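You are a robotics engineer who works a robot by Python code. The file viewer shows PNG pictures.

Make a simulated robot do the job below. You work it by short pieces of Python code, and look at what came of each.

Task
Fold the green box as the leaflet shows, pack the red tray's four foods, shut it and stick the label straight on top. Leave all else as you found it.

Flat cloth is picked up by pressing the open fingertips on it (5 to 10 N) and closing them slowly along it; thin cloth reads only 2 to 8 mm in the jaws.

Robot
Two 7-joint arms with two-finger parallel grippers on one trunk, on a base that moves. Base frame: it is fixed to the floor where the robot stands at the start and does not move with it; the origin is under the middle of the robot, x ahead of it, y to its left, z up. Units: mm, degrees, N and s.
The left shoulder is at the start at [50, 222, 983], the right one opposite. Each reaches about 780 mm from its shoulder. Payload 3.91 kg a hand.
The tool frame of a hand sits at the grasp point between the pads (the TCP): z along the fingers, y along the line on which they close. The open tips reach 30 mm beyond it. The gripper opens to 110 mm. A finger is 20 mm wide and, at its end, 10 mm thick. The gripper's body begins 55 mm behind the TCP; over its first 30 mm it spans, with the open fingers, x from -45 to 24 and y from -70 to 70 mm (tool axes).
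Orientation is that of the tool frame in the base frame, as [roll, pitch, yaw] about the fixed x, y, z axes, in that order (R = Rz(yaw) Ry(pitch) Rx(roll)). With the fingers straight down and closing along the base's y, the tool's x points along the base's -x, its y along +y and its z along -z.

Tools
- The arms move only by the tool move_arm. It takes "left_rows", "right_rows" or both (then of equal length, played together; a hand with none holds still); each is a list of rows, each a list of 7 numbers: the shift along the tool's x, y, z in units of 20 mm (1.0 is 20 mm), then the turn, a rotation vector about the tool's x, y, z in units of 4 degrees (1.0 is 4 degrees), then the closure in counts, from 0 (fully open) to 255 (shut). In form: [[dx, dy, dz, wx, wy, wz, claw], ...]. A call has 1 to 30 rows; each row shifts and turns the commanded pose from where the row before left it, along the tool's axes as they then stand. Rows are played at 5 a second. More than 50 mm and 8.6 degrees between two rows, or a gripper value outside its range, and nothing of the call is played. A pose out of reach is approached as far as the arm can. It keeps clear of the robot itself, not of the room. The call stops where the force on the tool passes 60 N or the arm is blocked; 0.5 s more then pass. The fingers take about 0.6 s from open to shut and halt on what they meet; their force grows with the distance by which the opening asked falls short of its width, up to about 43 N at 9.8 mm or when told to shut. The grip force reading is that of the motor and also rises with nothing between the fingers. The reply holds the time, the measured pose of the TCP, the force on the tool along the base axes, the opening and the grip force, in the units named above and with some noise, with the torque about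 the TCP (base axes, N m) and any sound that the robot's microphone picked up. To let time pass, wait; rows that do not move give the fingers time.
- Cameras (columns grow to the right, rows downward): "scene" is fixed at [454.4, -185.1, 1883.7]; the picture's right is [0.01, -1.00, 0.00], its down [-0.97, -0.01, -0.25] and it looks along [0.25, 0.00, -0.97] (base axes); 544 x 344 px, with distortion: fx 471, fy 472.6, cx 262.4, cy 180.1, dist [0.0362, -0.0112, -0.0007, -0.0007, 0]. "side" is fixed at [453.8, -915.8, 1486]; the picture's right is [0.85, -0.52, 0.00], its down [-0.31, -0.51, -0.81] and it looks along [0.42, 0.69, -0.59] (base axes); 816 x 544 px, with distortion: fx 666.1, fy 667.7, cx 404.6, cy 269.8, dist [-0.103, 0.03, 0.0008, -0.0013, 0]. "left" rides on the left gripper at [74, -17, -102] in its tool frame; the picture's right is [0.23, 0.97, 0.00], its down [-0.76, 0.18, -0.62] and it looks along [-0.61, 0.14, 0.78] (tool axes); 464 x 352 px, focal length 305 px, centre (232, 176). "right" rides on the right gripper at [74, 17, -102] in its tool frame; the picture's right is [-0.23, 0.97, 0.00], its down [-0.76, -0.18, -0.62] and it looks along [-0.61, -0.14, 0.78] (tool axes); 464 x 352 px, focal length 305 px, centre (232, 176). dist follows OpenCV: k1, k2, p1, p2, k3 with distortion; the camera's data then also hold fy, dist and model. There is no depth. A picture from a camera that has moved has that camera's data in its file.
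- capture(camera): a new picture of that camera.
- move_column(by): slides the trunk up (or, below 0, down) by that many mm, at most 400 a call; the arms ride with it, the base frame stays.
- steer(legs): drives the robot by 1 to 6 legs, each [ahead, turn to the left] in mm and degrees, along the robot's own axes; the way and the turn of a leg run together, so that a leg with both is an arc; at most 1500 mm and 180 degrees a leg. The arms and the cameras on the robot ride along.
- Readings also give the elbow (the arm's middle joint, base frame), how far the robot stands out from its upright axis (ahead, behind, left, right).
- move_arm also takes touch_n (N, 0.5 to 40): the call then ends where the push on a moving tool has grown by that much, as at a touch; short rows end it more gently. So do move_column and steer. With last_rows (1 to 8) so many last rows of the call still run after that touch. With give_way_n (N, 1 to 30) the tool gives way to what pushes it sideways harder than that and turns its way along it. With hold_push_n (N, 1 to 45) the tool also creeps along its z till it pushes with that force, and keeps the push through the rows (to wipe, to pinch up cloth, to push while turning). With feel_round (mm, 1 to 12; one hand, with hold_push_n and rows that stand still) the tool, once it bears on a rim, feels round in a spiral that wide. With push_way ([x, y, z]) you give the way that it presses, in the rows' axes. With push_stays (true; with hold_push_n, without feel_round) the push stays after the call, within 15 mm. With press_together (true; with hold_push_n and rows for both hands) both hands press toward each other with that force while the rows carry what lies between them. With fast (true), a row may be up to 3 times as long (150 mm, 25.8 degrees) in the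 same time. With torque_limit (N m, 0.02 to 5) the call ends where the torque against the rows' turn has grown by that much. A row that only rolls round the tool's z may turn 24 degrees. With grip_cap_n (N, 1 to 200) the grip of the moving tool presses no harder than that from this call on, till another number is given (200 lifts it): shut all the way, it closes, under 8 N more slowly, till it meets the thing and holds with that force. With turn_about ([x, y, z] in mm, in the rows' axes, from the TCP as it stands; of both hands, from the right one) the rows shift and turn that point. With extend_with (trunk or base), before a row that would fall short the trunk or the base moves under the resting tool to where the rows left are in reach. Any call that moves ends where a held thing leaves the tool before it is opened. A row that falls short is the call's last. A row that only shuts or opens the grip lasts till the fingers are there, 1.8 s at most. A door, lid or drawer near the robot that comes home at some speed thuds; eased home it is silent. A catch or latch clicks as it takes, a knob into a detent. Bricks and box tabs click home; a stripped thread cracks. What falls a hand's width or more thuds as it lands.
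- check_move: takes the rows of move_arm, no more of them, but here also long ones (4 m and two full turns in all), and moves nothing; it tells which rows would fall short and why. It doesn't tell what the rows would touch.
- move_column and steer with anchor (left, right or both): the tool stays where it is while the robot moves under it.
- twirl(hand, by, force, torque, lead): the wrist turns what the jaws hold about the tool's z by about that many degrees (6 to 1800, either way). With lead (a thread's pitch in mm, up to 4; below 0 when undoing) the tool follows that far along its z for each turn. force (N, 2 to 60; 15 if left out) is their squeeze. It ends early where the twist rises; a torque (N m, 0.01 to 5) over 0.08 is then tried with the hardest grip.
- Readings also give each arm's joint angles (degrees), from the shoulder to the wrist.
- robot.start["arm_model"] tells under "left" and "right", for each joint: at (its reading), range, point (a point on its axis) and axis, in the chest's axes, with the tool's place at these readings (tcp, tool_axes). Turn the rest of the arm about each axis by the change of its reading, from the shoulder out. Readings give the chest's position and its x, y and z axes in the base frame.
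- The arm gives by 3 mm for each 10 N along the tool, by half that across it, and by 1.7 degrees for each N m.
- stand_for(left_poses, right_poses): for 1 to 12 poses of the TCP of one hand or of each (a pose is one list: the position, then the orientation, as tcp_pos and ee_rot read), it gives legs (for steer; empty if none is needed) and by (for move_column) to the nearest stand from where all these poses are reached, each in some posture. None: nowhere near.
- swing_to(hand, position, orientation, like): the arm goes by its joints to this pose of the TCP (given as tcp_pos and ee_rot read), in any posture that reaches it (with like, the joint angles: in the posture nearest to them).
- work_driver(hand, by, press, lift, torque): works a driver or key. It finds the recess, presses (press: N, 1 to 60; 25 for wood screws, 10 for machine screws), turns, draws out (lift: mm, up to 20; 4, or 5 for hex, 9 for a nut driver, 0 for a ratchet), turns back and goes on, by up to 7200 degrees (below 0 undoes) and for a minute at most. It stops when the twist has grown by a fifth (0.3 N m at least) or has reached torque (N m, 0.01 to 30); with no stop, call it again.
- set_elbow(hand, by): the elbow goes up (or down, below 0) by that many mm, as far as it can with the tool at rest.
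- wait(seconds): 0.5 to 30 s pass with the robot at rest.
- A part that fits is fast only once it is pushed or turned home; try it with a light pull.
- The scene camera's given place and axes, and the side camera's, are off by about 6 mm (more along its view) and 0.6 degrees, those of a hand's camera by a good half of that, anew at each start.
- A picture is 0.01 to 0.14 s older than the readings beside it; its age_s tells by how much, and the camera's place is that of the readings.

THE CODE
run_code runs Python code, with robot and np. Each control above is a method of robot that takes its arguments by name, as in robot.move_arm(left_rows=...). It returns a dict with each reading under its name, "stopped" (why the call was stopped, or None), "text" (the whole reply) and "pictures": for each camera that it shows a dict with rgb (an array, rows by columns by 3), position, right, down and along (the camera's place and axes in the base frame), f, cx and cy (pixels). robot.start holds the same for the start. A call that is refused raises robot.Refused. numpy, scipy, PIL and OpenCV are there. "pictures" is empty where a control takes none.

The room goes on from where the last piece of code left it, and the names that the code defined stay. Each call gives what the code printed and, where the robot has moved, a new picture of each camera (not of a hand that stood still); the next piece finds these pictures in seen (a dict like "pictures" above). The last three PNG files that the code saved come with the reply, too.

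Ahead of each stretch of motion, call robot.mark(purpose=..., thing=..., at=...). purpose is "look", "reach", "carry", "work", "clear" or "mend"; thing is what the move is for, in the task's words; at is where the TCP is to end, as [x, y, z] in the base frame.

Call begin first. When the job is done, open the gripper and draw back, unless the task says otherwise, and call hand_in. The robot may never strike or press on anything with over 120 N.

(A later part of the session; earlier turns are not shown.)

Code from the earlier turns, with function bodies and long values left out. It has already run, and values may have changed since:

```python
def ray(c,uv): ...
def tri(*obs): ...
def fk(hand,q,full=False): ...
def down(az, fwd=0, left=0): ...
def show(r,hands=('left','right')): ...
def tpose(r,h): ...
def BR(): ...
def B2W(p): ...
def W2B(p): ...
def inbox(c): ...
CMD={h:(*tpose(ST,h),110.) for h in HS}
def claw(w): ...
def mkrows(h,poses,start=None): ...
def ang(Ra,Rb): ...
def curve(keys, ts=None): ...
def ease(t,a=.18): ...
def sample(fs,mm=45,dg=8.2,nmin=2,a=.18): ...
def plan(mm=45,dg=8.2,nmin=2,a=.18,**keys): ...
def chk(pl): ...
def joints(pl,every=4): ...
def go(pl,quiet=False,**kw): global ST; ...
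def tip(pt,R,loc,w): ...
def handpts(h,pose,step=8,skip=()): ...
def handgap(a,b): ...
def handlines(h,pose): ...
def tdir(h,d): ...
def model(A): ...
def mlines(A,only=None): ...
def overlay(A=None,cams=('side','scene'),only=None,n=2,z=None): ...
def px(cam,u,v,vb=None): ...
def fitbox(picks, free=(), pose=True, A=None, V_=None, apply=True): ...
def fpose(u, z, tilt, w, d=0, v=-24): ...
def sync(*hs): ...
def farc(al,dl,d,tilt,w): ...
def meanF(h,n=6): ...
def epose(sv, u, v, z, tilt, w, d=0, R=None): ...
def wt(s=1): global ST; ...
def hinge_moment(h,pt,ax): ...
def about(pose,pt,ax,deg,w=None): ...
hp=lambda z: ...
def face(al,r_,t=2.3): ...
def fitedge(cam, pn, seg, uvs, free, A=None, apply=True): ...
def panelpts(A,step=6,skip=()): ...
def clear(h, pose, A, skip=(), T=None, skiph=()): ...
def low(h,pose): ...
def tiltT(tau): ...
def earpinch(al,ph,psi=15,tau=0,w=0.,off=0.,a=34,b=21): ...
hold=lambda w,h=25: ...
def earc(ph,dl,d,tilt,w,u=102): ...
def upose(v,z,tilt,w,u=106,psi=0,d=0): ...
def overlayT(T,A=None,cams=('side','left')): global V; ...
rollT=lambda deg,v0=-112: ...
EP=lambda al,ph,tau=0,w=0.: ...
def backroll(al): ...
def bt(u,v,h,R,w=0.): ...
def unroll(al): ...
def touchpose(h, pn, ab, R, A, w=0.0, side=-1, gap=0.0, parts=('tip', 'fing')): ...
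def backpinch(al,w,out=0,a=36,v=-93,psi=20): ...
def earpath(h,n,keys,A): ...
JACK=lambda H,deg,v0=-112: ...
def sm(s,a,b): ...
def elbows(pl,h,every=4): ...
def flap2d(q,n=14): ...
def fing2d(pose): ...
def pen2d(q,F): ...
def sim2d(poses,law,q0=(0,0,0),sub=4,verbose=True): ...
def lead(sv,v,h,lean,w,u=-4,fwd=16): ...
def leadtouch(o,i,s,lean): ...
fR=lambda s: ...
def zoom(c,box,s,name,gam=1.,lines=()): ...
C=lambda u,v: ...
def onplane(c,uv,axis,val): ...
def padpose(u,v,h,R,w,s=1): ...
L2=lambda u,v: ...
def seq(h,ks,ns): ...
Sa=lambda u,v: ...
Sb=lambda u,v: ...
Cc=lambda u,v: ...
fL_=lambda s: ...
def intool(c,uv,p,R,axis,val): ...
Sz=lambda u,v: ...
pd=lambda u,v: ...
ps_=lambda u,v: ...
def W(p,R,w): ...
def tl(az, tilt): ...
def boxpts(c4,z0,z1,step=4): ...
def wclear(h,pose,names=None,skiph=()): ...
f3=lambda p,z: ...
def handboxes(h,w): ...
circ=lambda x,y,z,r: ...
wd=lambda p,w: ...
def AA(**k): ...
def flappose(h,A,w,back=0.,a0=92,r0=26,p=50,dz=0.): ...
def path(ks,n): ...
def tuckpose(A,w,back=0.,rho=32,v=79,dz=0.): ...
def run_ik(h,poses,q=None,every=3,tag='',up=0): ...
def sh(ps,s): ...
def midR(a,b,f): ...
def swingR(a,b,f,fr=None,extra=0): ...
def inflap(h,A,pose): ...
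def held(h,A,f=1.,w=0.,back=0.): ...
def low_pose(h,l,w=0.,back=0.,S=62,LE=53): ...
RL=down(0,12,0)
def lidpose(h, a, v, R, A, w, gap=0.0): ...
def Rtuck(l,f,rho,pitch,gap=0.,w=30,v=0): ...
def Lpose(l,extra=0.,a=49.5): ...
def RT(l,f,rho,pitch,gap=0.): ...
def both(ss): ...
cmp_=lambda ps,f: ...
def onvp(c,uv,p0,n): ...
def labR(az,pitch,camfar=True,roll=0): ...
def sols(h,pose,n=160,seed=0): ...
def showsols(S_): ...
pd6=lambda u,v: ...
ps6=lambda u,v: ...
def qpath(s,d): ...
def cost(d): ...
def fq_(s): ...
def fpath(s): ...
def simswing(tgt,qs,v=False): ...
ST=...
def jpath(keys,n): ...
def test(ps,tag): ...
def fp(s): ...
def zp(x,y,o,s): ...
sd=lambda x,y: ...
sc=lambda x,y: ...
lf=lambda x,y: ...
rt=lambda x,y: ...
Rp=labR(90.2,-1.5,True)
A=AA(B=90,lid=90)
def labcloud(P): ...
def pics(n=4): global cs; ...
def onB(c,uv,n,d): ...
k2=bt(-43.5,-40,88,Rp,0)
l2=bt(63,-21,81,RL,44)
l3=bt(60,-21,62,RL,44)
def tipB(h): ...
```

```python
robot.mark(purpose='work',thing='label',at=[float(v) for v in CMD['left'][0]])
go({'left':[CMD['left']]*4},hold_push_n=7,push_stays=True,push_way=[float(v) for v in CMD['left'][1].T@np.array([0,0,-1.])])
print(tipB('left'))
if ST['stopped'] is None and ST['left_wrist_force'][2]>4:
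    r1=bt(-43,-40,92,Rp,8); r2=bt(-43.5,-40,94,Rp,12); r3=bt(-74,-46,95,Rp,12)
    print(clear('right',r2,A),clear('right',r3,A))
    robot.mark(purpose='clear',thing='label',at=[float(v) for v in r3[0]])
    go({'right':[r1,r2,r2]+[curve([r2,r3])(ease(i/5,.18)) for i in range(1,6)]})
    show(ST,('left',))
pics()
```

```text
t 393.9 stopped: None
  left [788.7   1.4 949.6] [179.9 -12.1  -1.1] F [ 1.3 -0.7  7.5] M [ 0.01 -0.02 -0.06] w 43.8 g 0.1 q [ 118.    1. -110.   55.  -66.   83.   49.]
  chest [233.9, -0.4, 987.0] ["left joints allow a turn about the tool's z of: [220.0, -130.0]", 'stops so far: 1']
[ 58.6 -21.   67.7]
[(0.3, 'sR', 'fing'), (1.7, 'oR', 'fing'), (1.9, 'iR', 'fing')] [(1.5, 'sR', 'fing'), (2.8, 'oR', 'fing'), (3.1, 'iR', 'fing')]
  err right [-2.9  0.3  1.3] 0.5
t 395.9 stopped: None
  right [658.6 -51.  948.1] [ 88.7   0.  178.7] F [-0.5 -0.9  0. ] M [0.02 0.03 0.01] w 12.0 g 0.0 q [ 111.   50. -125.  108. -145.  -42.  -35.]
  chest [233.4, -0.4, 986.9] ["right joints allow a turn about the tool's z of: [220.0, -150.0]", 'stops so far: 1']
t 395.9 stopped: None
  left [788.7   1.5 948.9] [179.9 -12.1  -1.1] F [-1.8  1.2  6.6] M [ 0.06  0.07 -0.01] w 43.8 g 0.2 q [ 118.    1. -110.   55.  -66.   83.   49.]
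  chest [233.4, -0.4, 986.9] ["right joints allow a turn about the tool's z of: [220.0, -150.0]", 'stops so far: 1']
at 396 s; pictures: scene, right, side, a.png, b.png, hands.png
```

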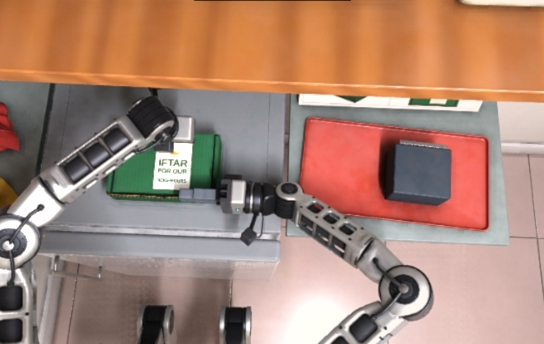

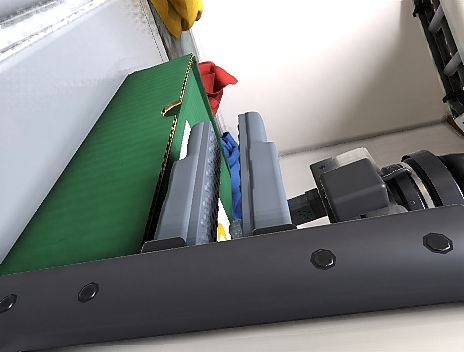

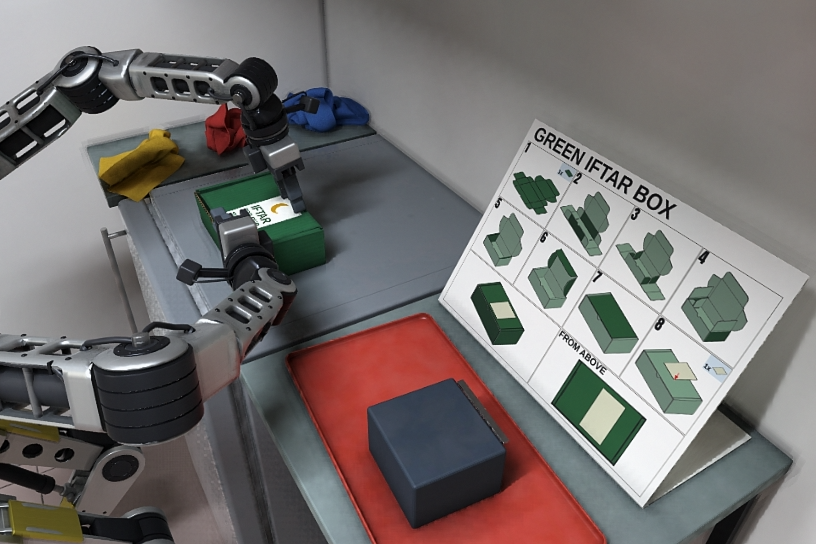

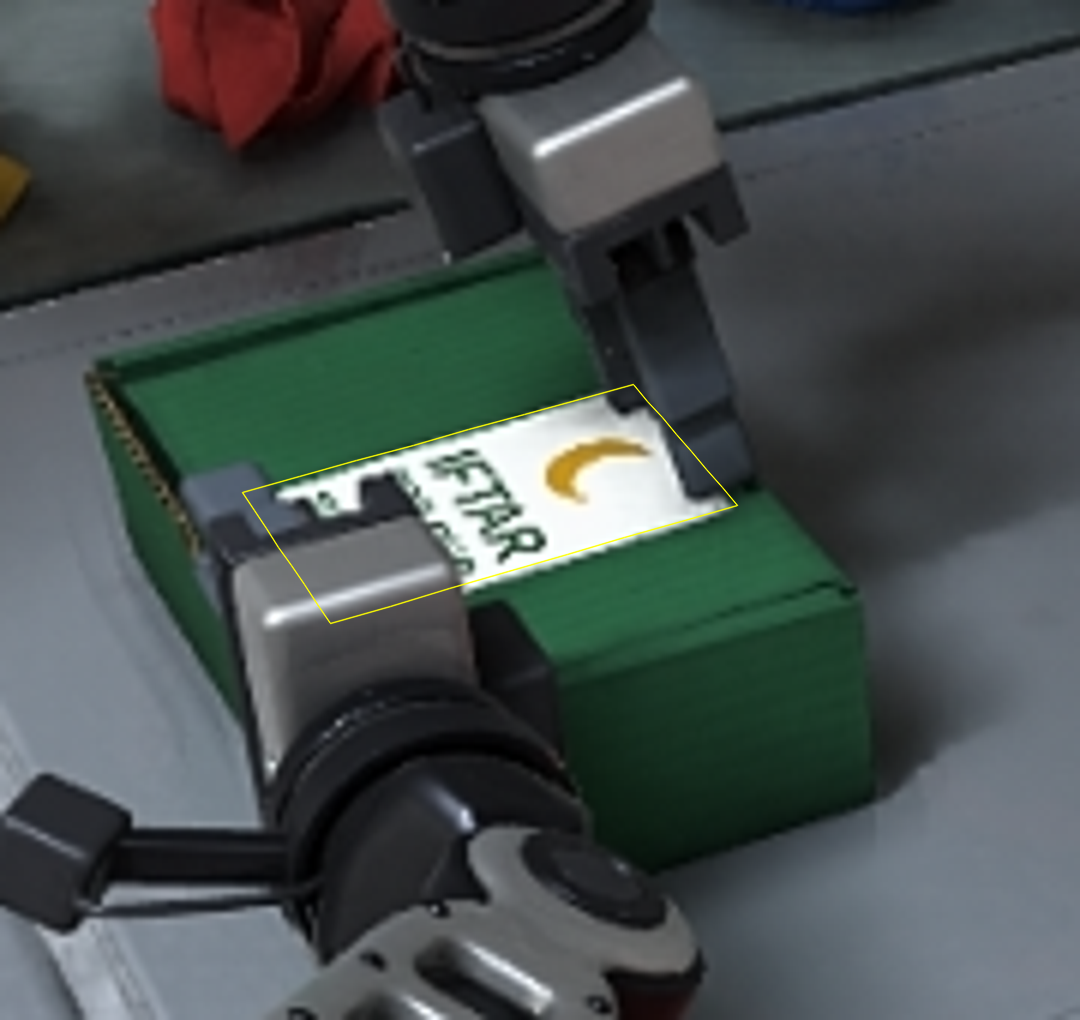

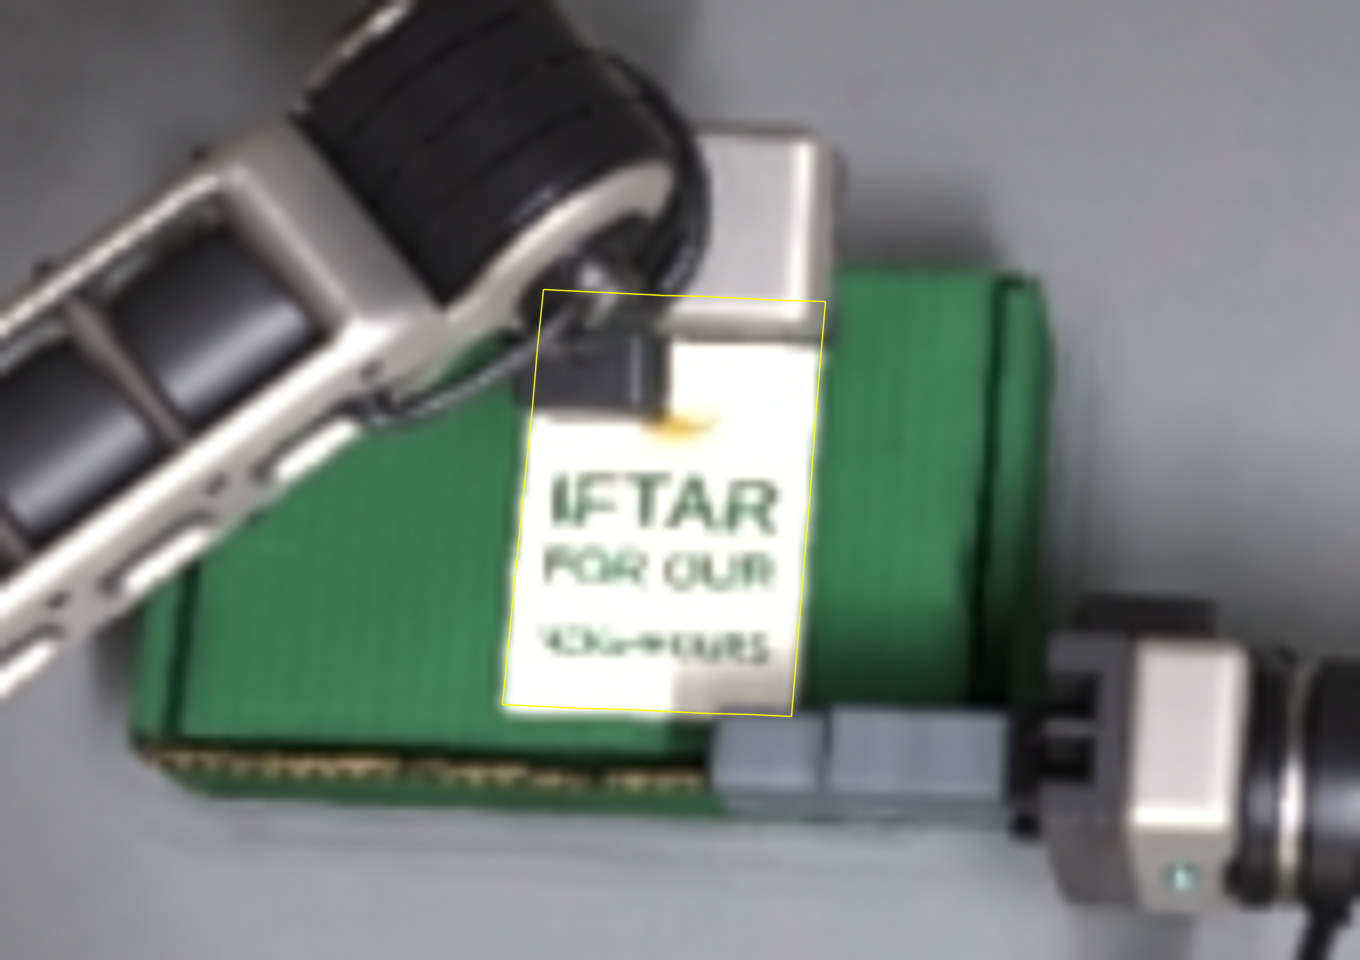

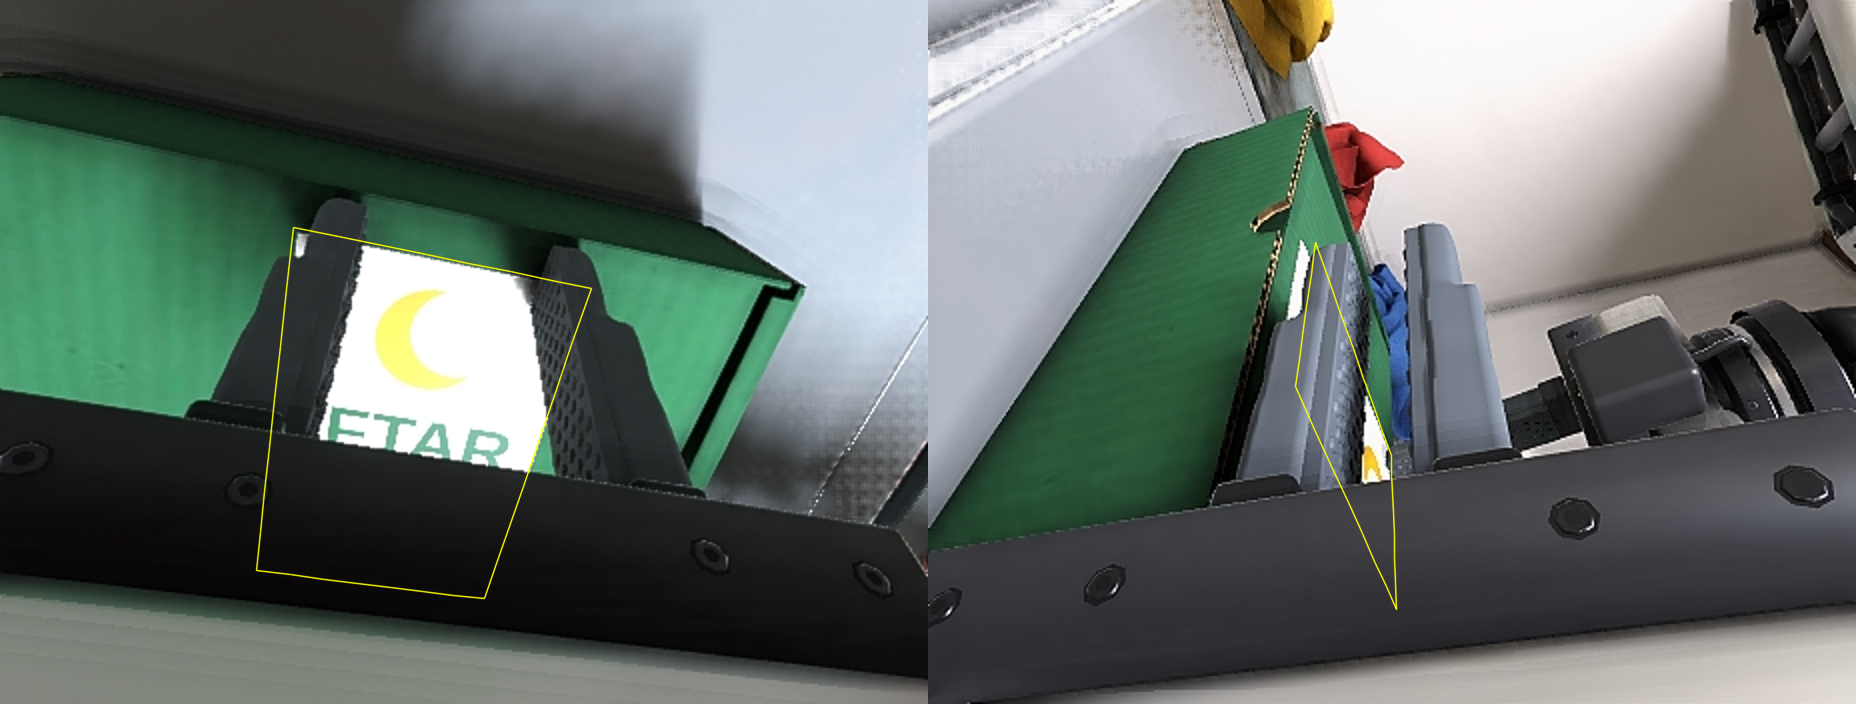

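```python
sync('left')
RV=down(0,2,0)
lk=[bt(56,-21,79,RL,44),bt(14,-21,80,RV,46)]
rk=[bt(-84,-75,112,Rp,20),bt(-125,-190,190,labR(84,5,True),80)]
pl2=plan(left=lk,right=rk,mm=30)
print(len(pl2['left']),[round(handgap(a,b)) for a,b in zip(pl2['left'],pl2['right'])])
print([clear('right',p,A)[0][0] for p in pl2['right']]); print([clear('left',p,A)[0][0] for p in pl2['left']])
run_ik('right',pl2['right']); ql=run_ik('left',pl2['left']); run_ik('left',[bt(-46,-21,62,RV,46),bt(38,-21,62,RV,8)],q=ql,every=1)
r=robot.check_move(left_rows=mkrows('left',pl2['left']+[bt(-46,-21,62,RV,46),bt(38,-21,62,RV,8)]),right_rows=mkrows('right',pl2['right']+[pl2['right'][-1]]*2)); print(r['text'])
if 'every row' in r['text']:
    robot.mark(purpose='clear',thing='label',at=[float(v) for v in rk[-1][0]])
    go(pl2); print(tipB('left')); pics()
```

```text
8 [73, 79, 87, 97, 111, 125, 141, 147]
[5.3, 17.0, 31.6, 48.9, 66.5, 87.9, 109.6, 118.0]
[2.4, 9.6, 10.6, 11.1, 11.3, 11.8, 12.1, 12.3]
 right 0 el [ 471. -446. 1049.] wr [ 656. -249.  946.] [ 112.   52. -126.  108. -146.  -44.  -34.] 0.0
 right 3 el [ 405. -485. 1060.] wr [ 627. -315.  992.] [ 127.   65. -134.  113. -156.  -49.  -20.] 0.0
 right 5 el [ 356. -501. 1065.] wr [ 603. -356. 1031.] [ 146.   71. -146.  115. -163.  -51.   -8.] 2.6
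 right 6 el [ 350. -504. 1062.] wr [ 604. -368. 1041.] [ 148.   73. -146.  113. -163.  -54.   -6.] 20.6
 right 7 el [ 348. -504. 1062.] wr [ 605. -373. 1046.] [ 149.   73. -146.  112. -163.  -55.   -5.] 27.3
 left 0 el [ 550.  211. 1121.] wr [ 748.    2. 1139.] [ 118.    2. -110.   56.  -66.   84.   49.] 0.0
 left 3 el [ 547.  213. 1126.] wr [ 743.    2. 1149.] [ 119.    2. -109.   56.  -64.   86.   49.] 0.0
 left 6 el [ 548.  213. 1124.] wr [ 743.    2. 1152.] [ 119.    2. -108.   56.  -60.   91.   50.] 0.0
 left 7 el [ 548.  213. 1124.] wr [ 743.    2. 1152.] [ 119.    2. -107.   56.  -59.   92.   50.] 0.0
 left 0 el [ 538.  253. 1139.] wr [ 683.    3. 1134.] [ 122.   10. -107.   79.  -59.   86.   62.] 0.0
 left 1 el [ 555.  196. 1107.] wr [ 767.    2. 1134.] [ 115.   -1. -109.   48.  -60.   92.   45.] 0.0
right hand would fall short: row 7, 8, 9, 10 (row 7: joint 3, 5 at its end (1 is at the shoulder); short by 27.0 mm and 3.0 degrees; another posture of the arm reaches the last pose; with extend_with the robot looks for a place from which the rows are in reach)
at 396 s; pictures: scene, side
```

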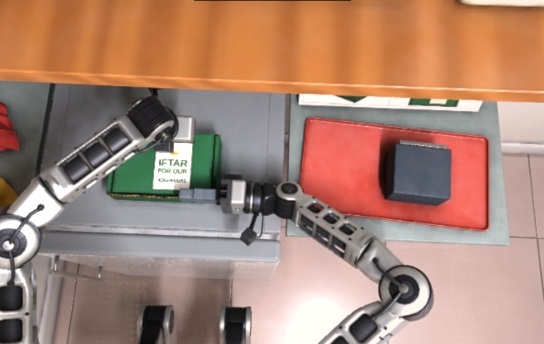

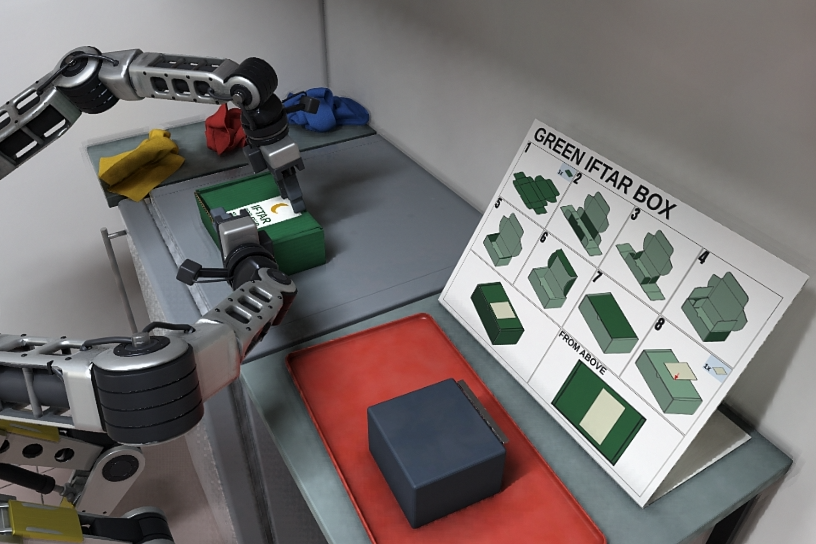

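```python
ok=False
for e_ in [bt(-110,-180,150,labR(72,24,True),80),bt(-95,-180,145,labR(75,22,True),80),bt(-85,-175,140,labR(78,20,True),80)]:
    rk=[bt(-80,-75,110,labR(88,3,True),20),e_]
    pl2=plan(left=lk,right=rk,mm=28)
    r=robot.check_move(left_rows=mkrows('left',pl2['left']+[bt(-46,-21,62,RV,46),bt(38,-21,62,RV,8)]),right_rows=mkrows('right',pl2['right']+[pl2['right'][-1]]*2)); print(r['text'])
    q=run_ik('right',pl2['right'],every=2)
    hg=min([handgap(a,b) for a,b in zip(pl2['left'],pl2['right'])]+[handgap(bt(-46,-21,62,RV,46),e_)]); cl=[clear('right',p,A)[0][0] for p in pl2['right']]
    print(hg,cl,wclear('right',e_,['disp','leaf']),low('right',e_))
    if 'every row' in r['text'] and hg>40 and min(cl)>2.5 and abs(q[4])<158 and abs(q[2])<144 and q[5]<-20: ok=True; break
if ok:
    robot.mark(purpose='clear',thing='label',at=[float(v) for v in e_[0]])
    go(pl2); print(tipB('left')); pics()
```

```text
right hand would fall short: row 5, 6, 7, 8, 9, 10 (row 5: joint 3, 5 at its end (1 is at the shoulder); short by 15.0 mm and 3.0 degrees; another posture of the arm reaches the last pose; with extend_with the robot looks for a place from which the rows are in reach)
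 right 0 el [ 469. -446. 1053.] wr [ 655. -250.  951.] [ 113.   52. -127.  109. -146.  -43.  -33.] 0.0
 right 2 el [ 420. -470. 1082.] wr [ 629. -290.  999.] [ 130.   59. -137.  114. -156.  -40.  -19.] 0.0
 right 4 el [ 381. -483. 1095.] wr [ 609. -316. 1032.] [ 144.   63. -146.  117. -163.  -39.   -8.] 18.3
 right 5 el [ 376. -486. 1092.] wr [ 607. -321. 1036.] [ 145.   64. -146.  117. -163.  -38.   -6.] 43.5
 right 6 el [ 372. -489. 1088.] wr [ 604. -325. 1039.] [ 146.   66. -146.  117. -163.  -37.   -5.] 67.0
 right 7 el [ 370. -490. 1087.] wr [ 602. -325. 1039.] [ 146.   66. -146.  117. -163.  -36.   -5.] 75.7
72.14631740234968 [6.5, 16.7, 29.1, 36.4, 52.7, 73.4, 94.2, 102.0] [(180.7, 'disp', 'wrist'), (314.1, 'leaf', 'tip')] (106.9, 'tip')
right hand would fall short: row 5, 6, 7, 8, 9 (row 5: joint 3, 5 at its end (1 is at the shoulder); short by 22.0 mm and 5.0 degrees; another posture of the arm reaches the last pose; with extend_with the robot looks for a place from which the rows are in reach)
 right 0 el [ 468. -447. 1054.] wr [ 654. -251.  953.] [ 113.   52. -127.  109. -147.  -43.  -32.] 0.0
 right 2 el [ 416. -472. 1084.] wr [ 629. -294. 1003.] [ 132.   59. -138.  114. -157.  -41.  -18.] 0.0
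 right 4 el [ 383. -482. 1094.] wr [ 616. -324. 1033.] [ 144.   63. -146.  114. -163.  -41.   -8.] 25.2
 right 5 el [ 380. -485. 1091.] wr [ 619. -333. 1036.] [ 144.   64. -146.  113. -163.  -42.   -7.] 50.9
 right 6 el [ 378. -486. 1090.] wr [ 620. -337. 1037.] [ 144.   64. -146.  112. -163.  -42.   -6.] 61.4
72.8615748294777 [7.3, 17.9, 28.6, 38.2, 58.6, 83.0, 93.7] [(157.1, 'disp', 'wrist'), (294.8, 'leaf', 'body')] (101.2, 'tip')
right hand would fall short: row 5, 6, 7, 8, 9 (row 5: joint 3, 5 at its end (1 is at the shoulder); short by 12.0 mm and 2.0 degrees; another posture of the arm reaches the last pose; with extend_with the robot looks for a place from which the rows are in reach)
 right 0 el [ 469. -446. 1053.] wr [ 654. -250.  951.] [ 113.   52. -127.  109. -146.  -43.  -33.] 0.0
 right 2 el [ 423. -469. 1081.] wr [ 634. -290.  997.] [ 129.   58. -136.  113. -155.  -41.  -20.] 0.0
 right 4 el [ 388. -479. 1097.] wr [ 622. -324. 1030.] [ 143.   62. -146.  113. -163.  -43.   -9.] 13.7
 right 5 el [ 386. -481. 1095.] wr [ 628. -336. 1034.] [ 143.   62. -146.  111. -163.  -45.   -8.] 37.2
 right 6 el [ 386. -482. 1094.] wr [ 632. -342. 1035.] [ 143.   63. -146.  109. -163.  -46.   -8.] 46.7
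73.11256829150676 [6.8, 16.4, 26.8, 32.0, 49.1, 72.6, 83.3] [(137.7, 'disp', 'wrist'), (277.4, 'leaf', 'body')] (95.6, 'tip')
at 396 s; pictures: scene, side
```

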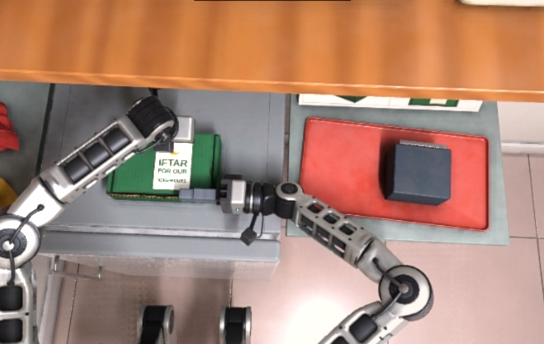

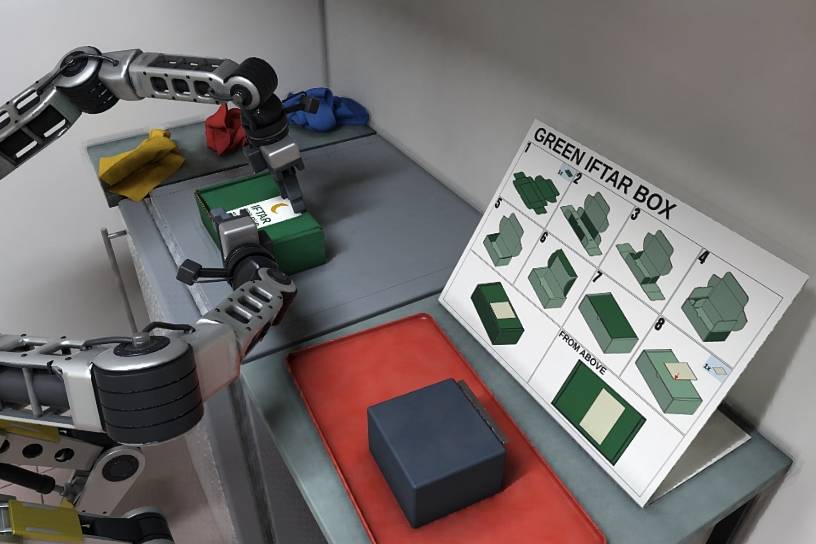

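```python
ch=np.array(ST['chest position']); qn=np.array(ST['right_joint angles'],float); print(qn)
for qq in ([120,70,-125,118,-145,-40,-30],[124,72,-128,120,-145,-36,-28],[122,75,-126,122,-146,-38,-26]):
    t,R,pts,_=fk('right',np.array(qq,float),True); P=(t+ch,R,80.)
    print(qq,W2B(P[0]+R[:,2]*30).round(),R[:,2].round(2),R[:,1].round(2),'el',(pts[3]+ch).round(),clear('right',P,A)[0],low('right',P),round(handgap(bt(-46,-21,62,RV,46),P)),wclear('right',P,['disp'])[0])
ok=False
for e_ in [bt(-115,-185,175,labR(80,-9,True),80),bt(-110,-175,165,labR(82,-9,True),80),bt(-105,-170,160,labR(82,-10,True),80)]:
    rk=[bt(-82,-75,114,labR(88,-3,True),20),e_]
    pl2=plan(left=lk,right=rk,mm=28)
    r=robot.check_move(left_rows=mkrows('left',pl2['left']+[bt(-46,-21,62,RV,46),bt(38,-21,62,RV,8)]),right_rows=mkrows('right',pl2['right']+[pl2['right'][-1]]*2)); print(r['text'])
    q=run_ik('right',pl2['right'],every=2)
    hg=min([handgap(a,b) for a,b in zip(pl2['left'],pl2['right'])]+[handgap(bt(-46,-21,62,RV,46),e_)]); cl=[clear('right',p,A)[0][0] for p in pl2['right']]
    print(hg,cl,wclear('right',e_,['disp','leaf']),low('right',e_))
    if 'every row' in r['text'] and hg>40 and min(cl)>2.5 and abs(q[4])<160 and abs(q[2])<144 and q[5]<-20: ok=True; break
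if ok:
    robot.mark(purpose='clear',thing='label',at=[float(v) for v in e_[0]])
    go(pl2); print(tipB('left')); pics()
```

```text
[ 110.9   50.5 -125.1  108.1 -144.8  -42.4  -34.6]
[120, 70, -125, 118, -145, -40, -30] [ -86. -124.  171.] [0.19 0.97 0.17] [-0.04 -0.17  0.99] el [ 391. -497. 1036.] (53.0, 'oR', 'fing') (89.7, 'wrist') 41 (119.5, 'disp', 'wrist')
[124, 72, -128, 120, -145, -36, -28] [ -83. -131.  171.] [0.25 0.96 0.15] [-0.02 -0.15  0.99] el [ 379. -501. 1036.] (54.4, 'sR', 'tip') (93.4, 'wide') 48 (119.1, 'disp', 'wrist')
[122, 75, -126, 122, -146, -38, -26] [-100. -136.  175.] [0.22 0.96 0.19] [ 0.01 -0.2   0.98] el [ 368. -506. 1026.] (63.3, 'oR', 'tip') (87.5, 'wrist') 53 (121.9, 'disp', 'wrist')
every row is in reach
 right 0 el [ 471. -446. 1047.] wr [ 655. -248.  945.] [ 111.   52. -125.  109. -145.  -43.  -34.] 0.0
 right 2 el [ 430. -476. 1047.] wr [ 631. -287.  962.] [ 117.   61. -128.  114. -148.  -44.  -31.] 0.0
 right 4 el [ 382. -500. 1037.] wr [ 606. -327.  978.] [ 124.   71. -131.  117. -152.  -45.  -24.] 0.0
 right 6 el [ 335. -515. 1013.] wr [ 581. -366.  991.] [ 130.   82. -132.  119. -160.  -46.  -15.] 0.0
 right 7 el [ 327. -517. 1007.] wr [ 577. -373.  993.] [ 131.   84. -132.  119. -162.  -46.  -13.] 0.0
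72.18278061274748 [5.2, 16.0, 27.2, 43.7, 55.4, 71.1, 87.2, 93.4] [(90.4, 'disp', 'wrist'), (294.8, 'leaf', 'body')] (97.0, 'wide')
every row is in reach
 right 0 el [ 470. -447. 1048.] wr [ 654. -249.  946.] [ 111.   52. -125.  109. -145.  -43.  -34.] 0.0
 right 2 el [ 426. -478. 1047.] wr [ 629. -291.  963.] [ 117.   62. -128.  114. -148.  -44.  -30.] 0.0
 right 4 el [ 377. -502. 1034.] wr [ 605. -334.  977.] [ 124.   72. -131.  117. -153.  -46.  -24.] 0.0
 right 6 el [ 344. -513. 1017.] wr [ 589. -364.  983.] [ 128.   80. -132.  118. -158.  -48.  -18.] 0.0
72.74632859929876 [6.1, 17.7, 29.1, 43.8, 56.0, 71.5, 78.2] [(84.4, 'disp', 'wrist'), (283.7, 'leaf', 'rear')] (87.0, 'wide')
  err left [ 0.6 -0.3 -4.5] 0.3
  err right [-2.1  0.5  0.4] 0.3
t 397.9 stopped: None
  left [749.9   1.7 958.1] [180.   -2.3  -1.2] F [ 0.7  0.6 -0.4] M [0.02 0.02 0.01] w 45.5 g 0.0 q [ 118.    2. -107.   56.  -60.   92.   50.]
  right [ 616.8 -178.4 1013.3] [ 80.9   0.2 170.7] F [-0.3 -0.1  0. ] M [0.03 0.01 0.  ] w 80.5 g 0.1 q [ 128.   81. -131.  118. -159.  -48.  -17.]
  chest [234.0, -0.4, 986.9] ["left joints allow a turn about the tool's z of: [220.0, -140.0]", "right joints allow a turn about the tool's z of: [190.0, -160.0]", 'stops so far: 1']
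[ 14.7 -21.3  75.5]
at 398 s; pictures: scene, right, left, side, a.png, b.png, hands.png
```

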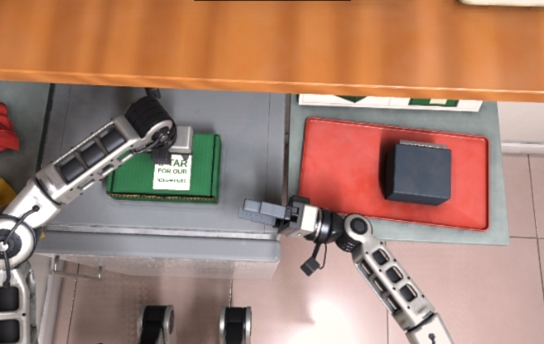

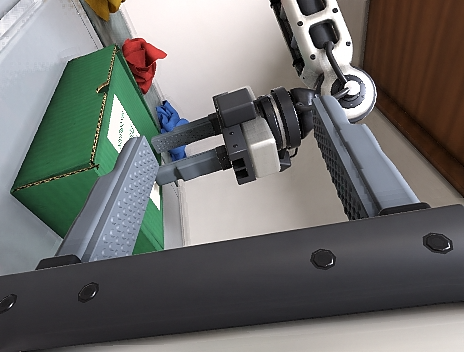

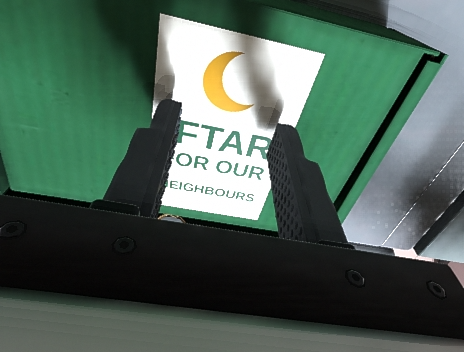

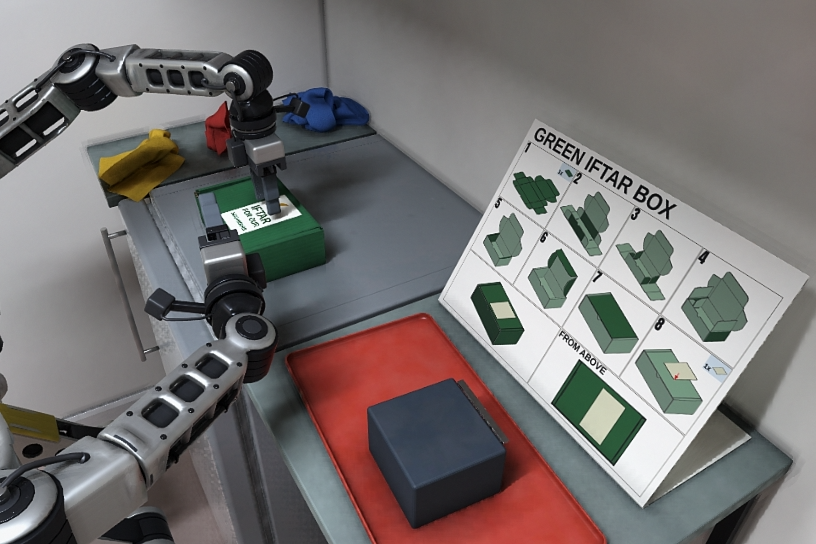

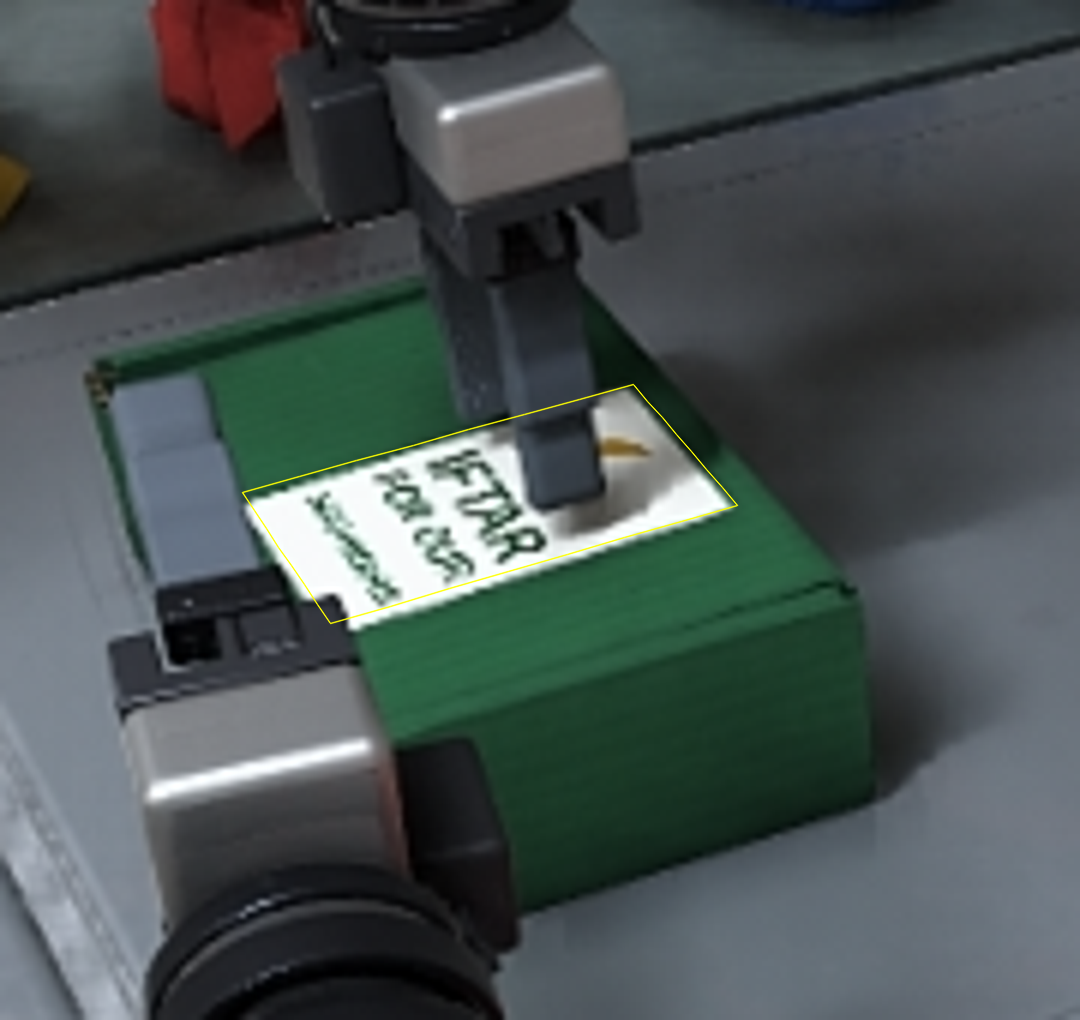

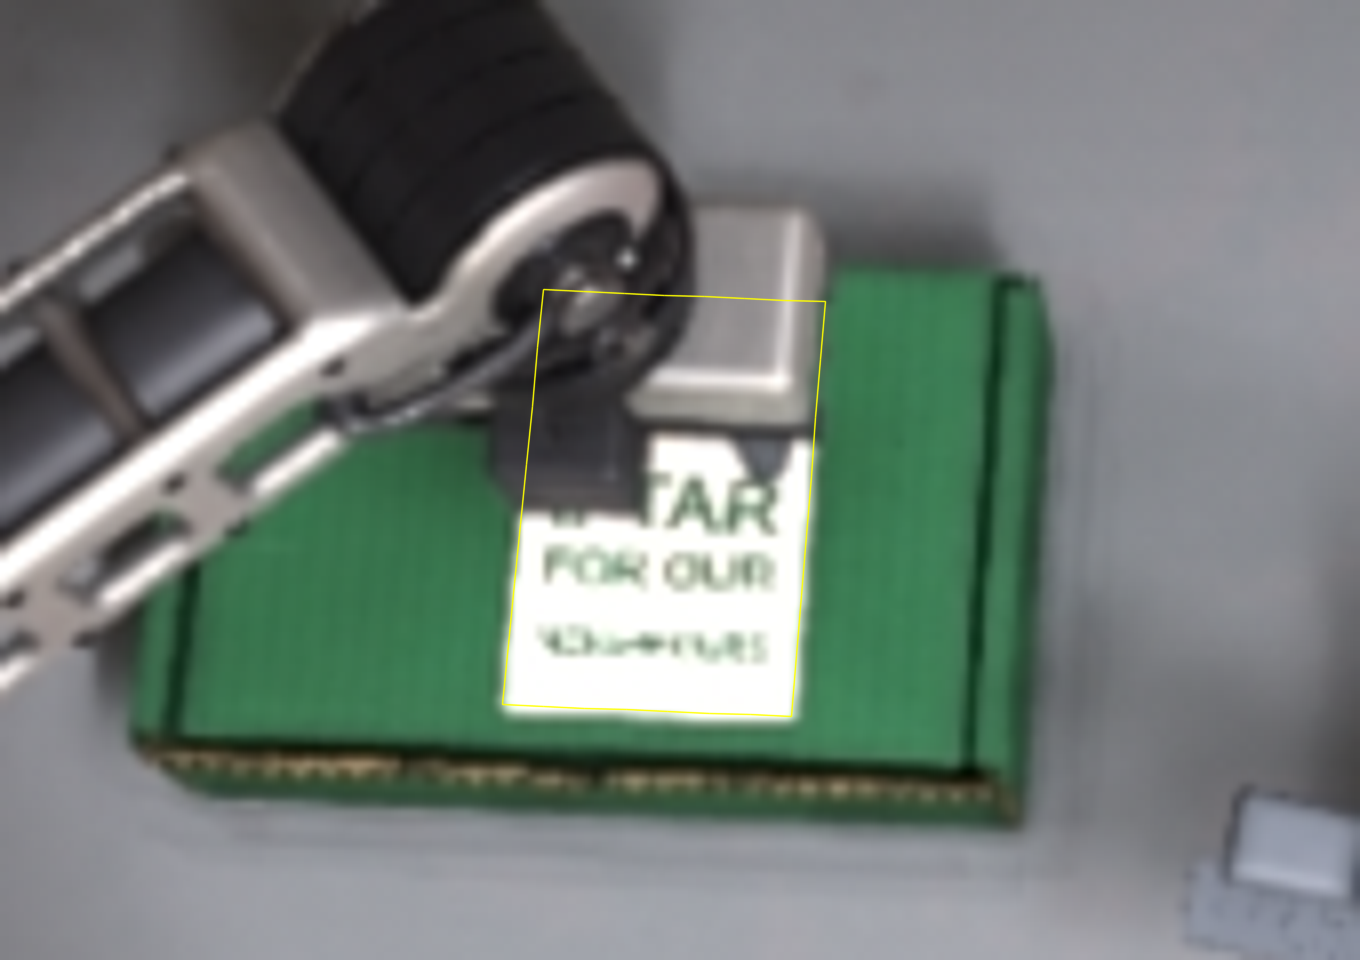

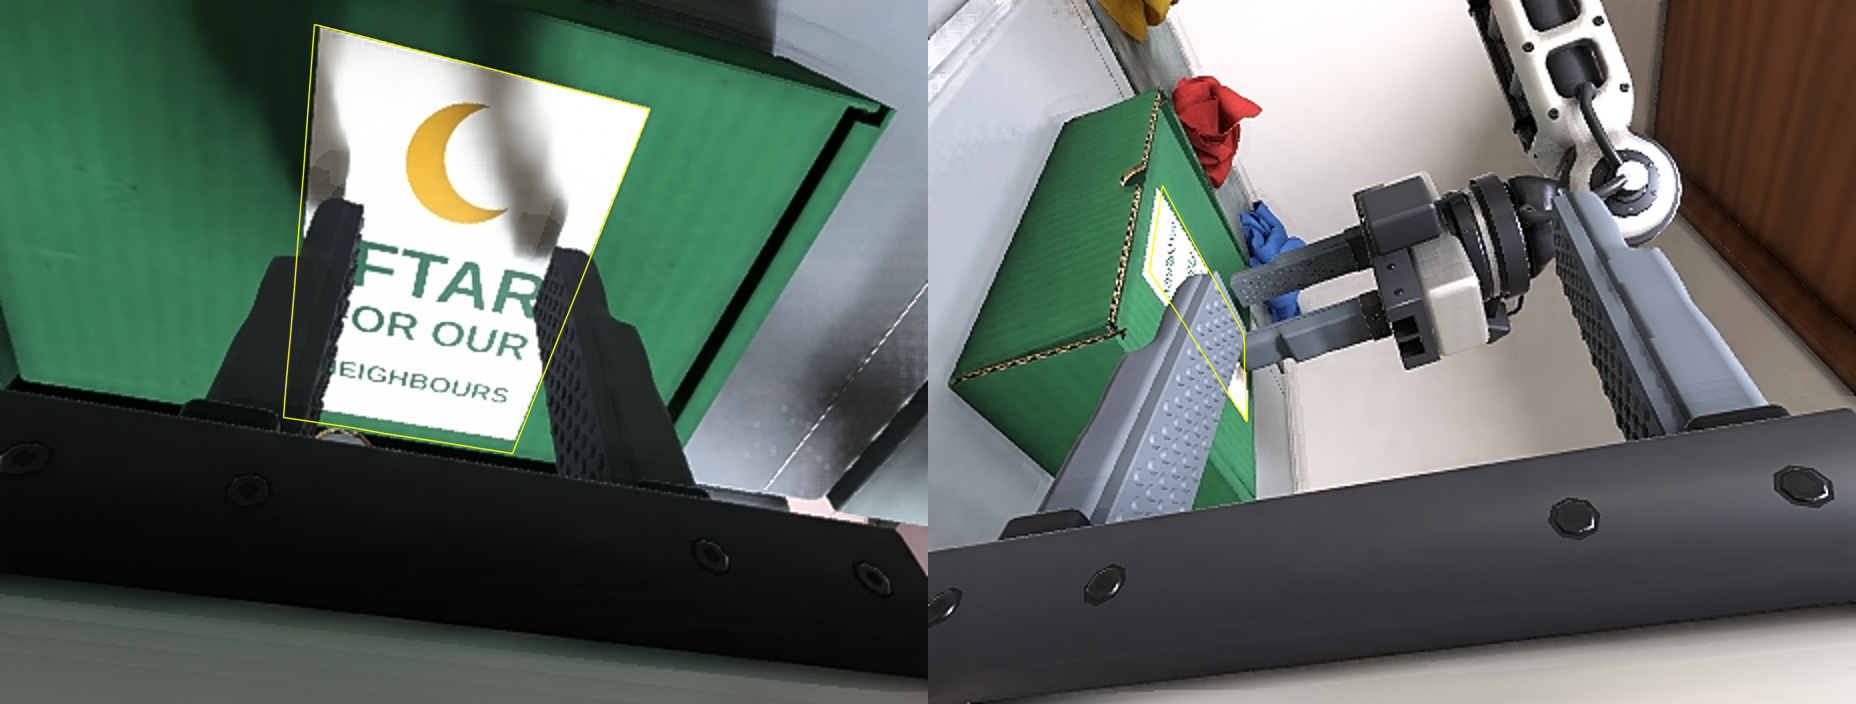

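```python
sync('left')
off=0.
def dab(u,w,first=False):
    global off
    hs=66.8-(50-u)*.03; hb=hs-5+off
    P=bt(u,-21,hb,RV,w); cur=CMD['left']; c=W2B(cur[0]+cur[1][:,2]*30)
    if first: ps=[bt(u,-21,hs+4,RV,w),bt(u,-21,hs-1,RV,w),P]
    else:
        top=max(hs,c[2]+5)+7; n=max(2,int(np.ceil(abs(u-c[0])/16)))
        ps=[bt(c[0],-21,top-2,RV,cur[2])]+[bt(c[0]+(u-c[0])*s,-21,top+(1 if s<1 else -2),RV,w) for s in np.linspace(0,1,n+1)[1:]]+[bt(u,-21,hs-.5+off,RV,w),P]
    robot.mark(purpose='work',thing='label',at=[float(v) for v in P[0]])
    go({'left':ps+[P]},quiet=True); F=ST['left_wrist_force']
    print(u,w,'tip',tipB('left'),'F',F,ST['stopped'])
    if ST['stopped']: return False
    if F[2]<6.5:
        d=min(4,(9-F[2])*.55); off-=d; P=bt(u,-21,hb-d,RV,w); go({'left':[P,P]},quiet=True); F=ST['left_wrist_force']; print('   more',tipB('left'),F)
    elif F[2]>11: off+=(F[2]-9.5)*.5
    return 5<F[2]<20
okd=dab(14,46,True) and dab(-16,46) and dab(-45,46)
print(okd,off); pics()
```

```text
14 46 tip [ 13.  -19.4  63.6] F [0.6, 0.1, 3.7] None
   more [ 13.1 -19.4  63.6] [0.5, 0.5, 9.4]
-16 46 tip [-17.  -20.9  62.2] F [-0.7, -0.1, 8.4] None
-45 46 tip [-44.2 -19.7  62.4] F [0.7, 0.3, 10.0] None
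True -2.915
at 402 s; pictures: scene, left, side, a.png, b.png, hands.png
```

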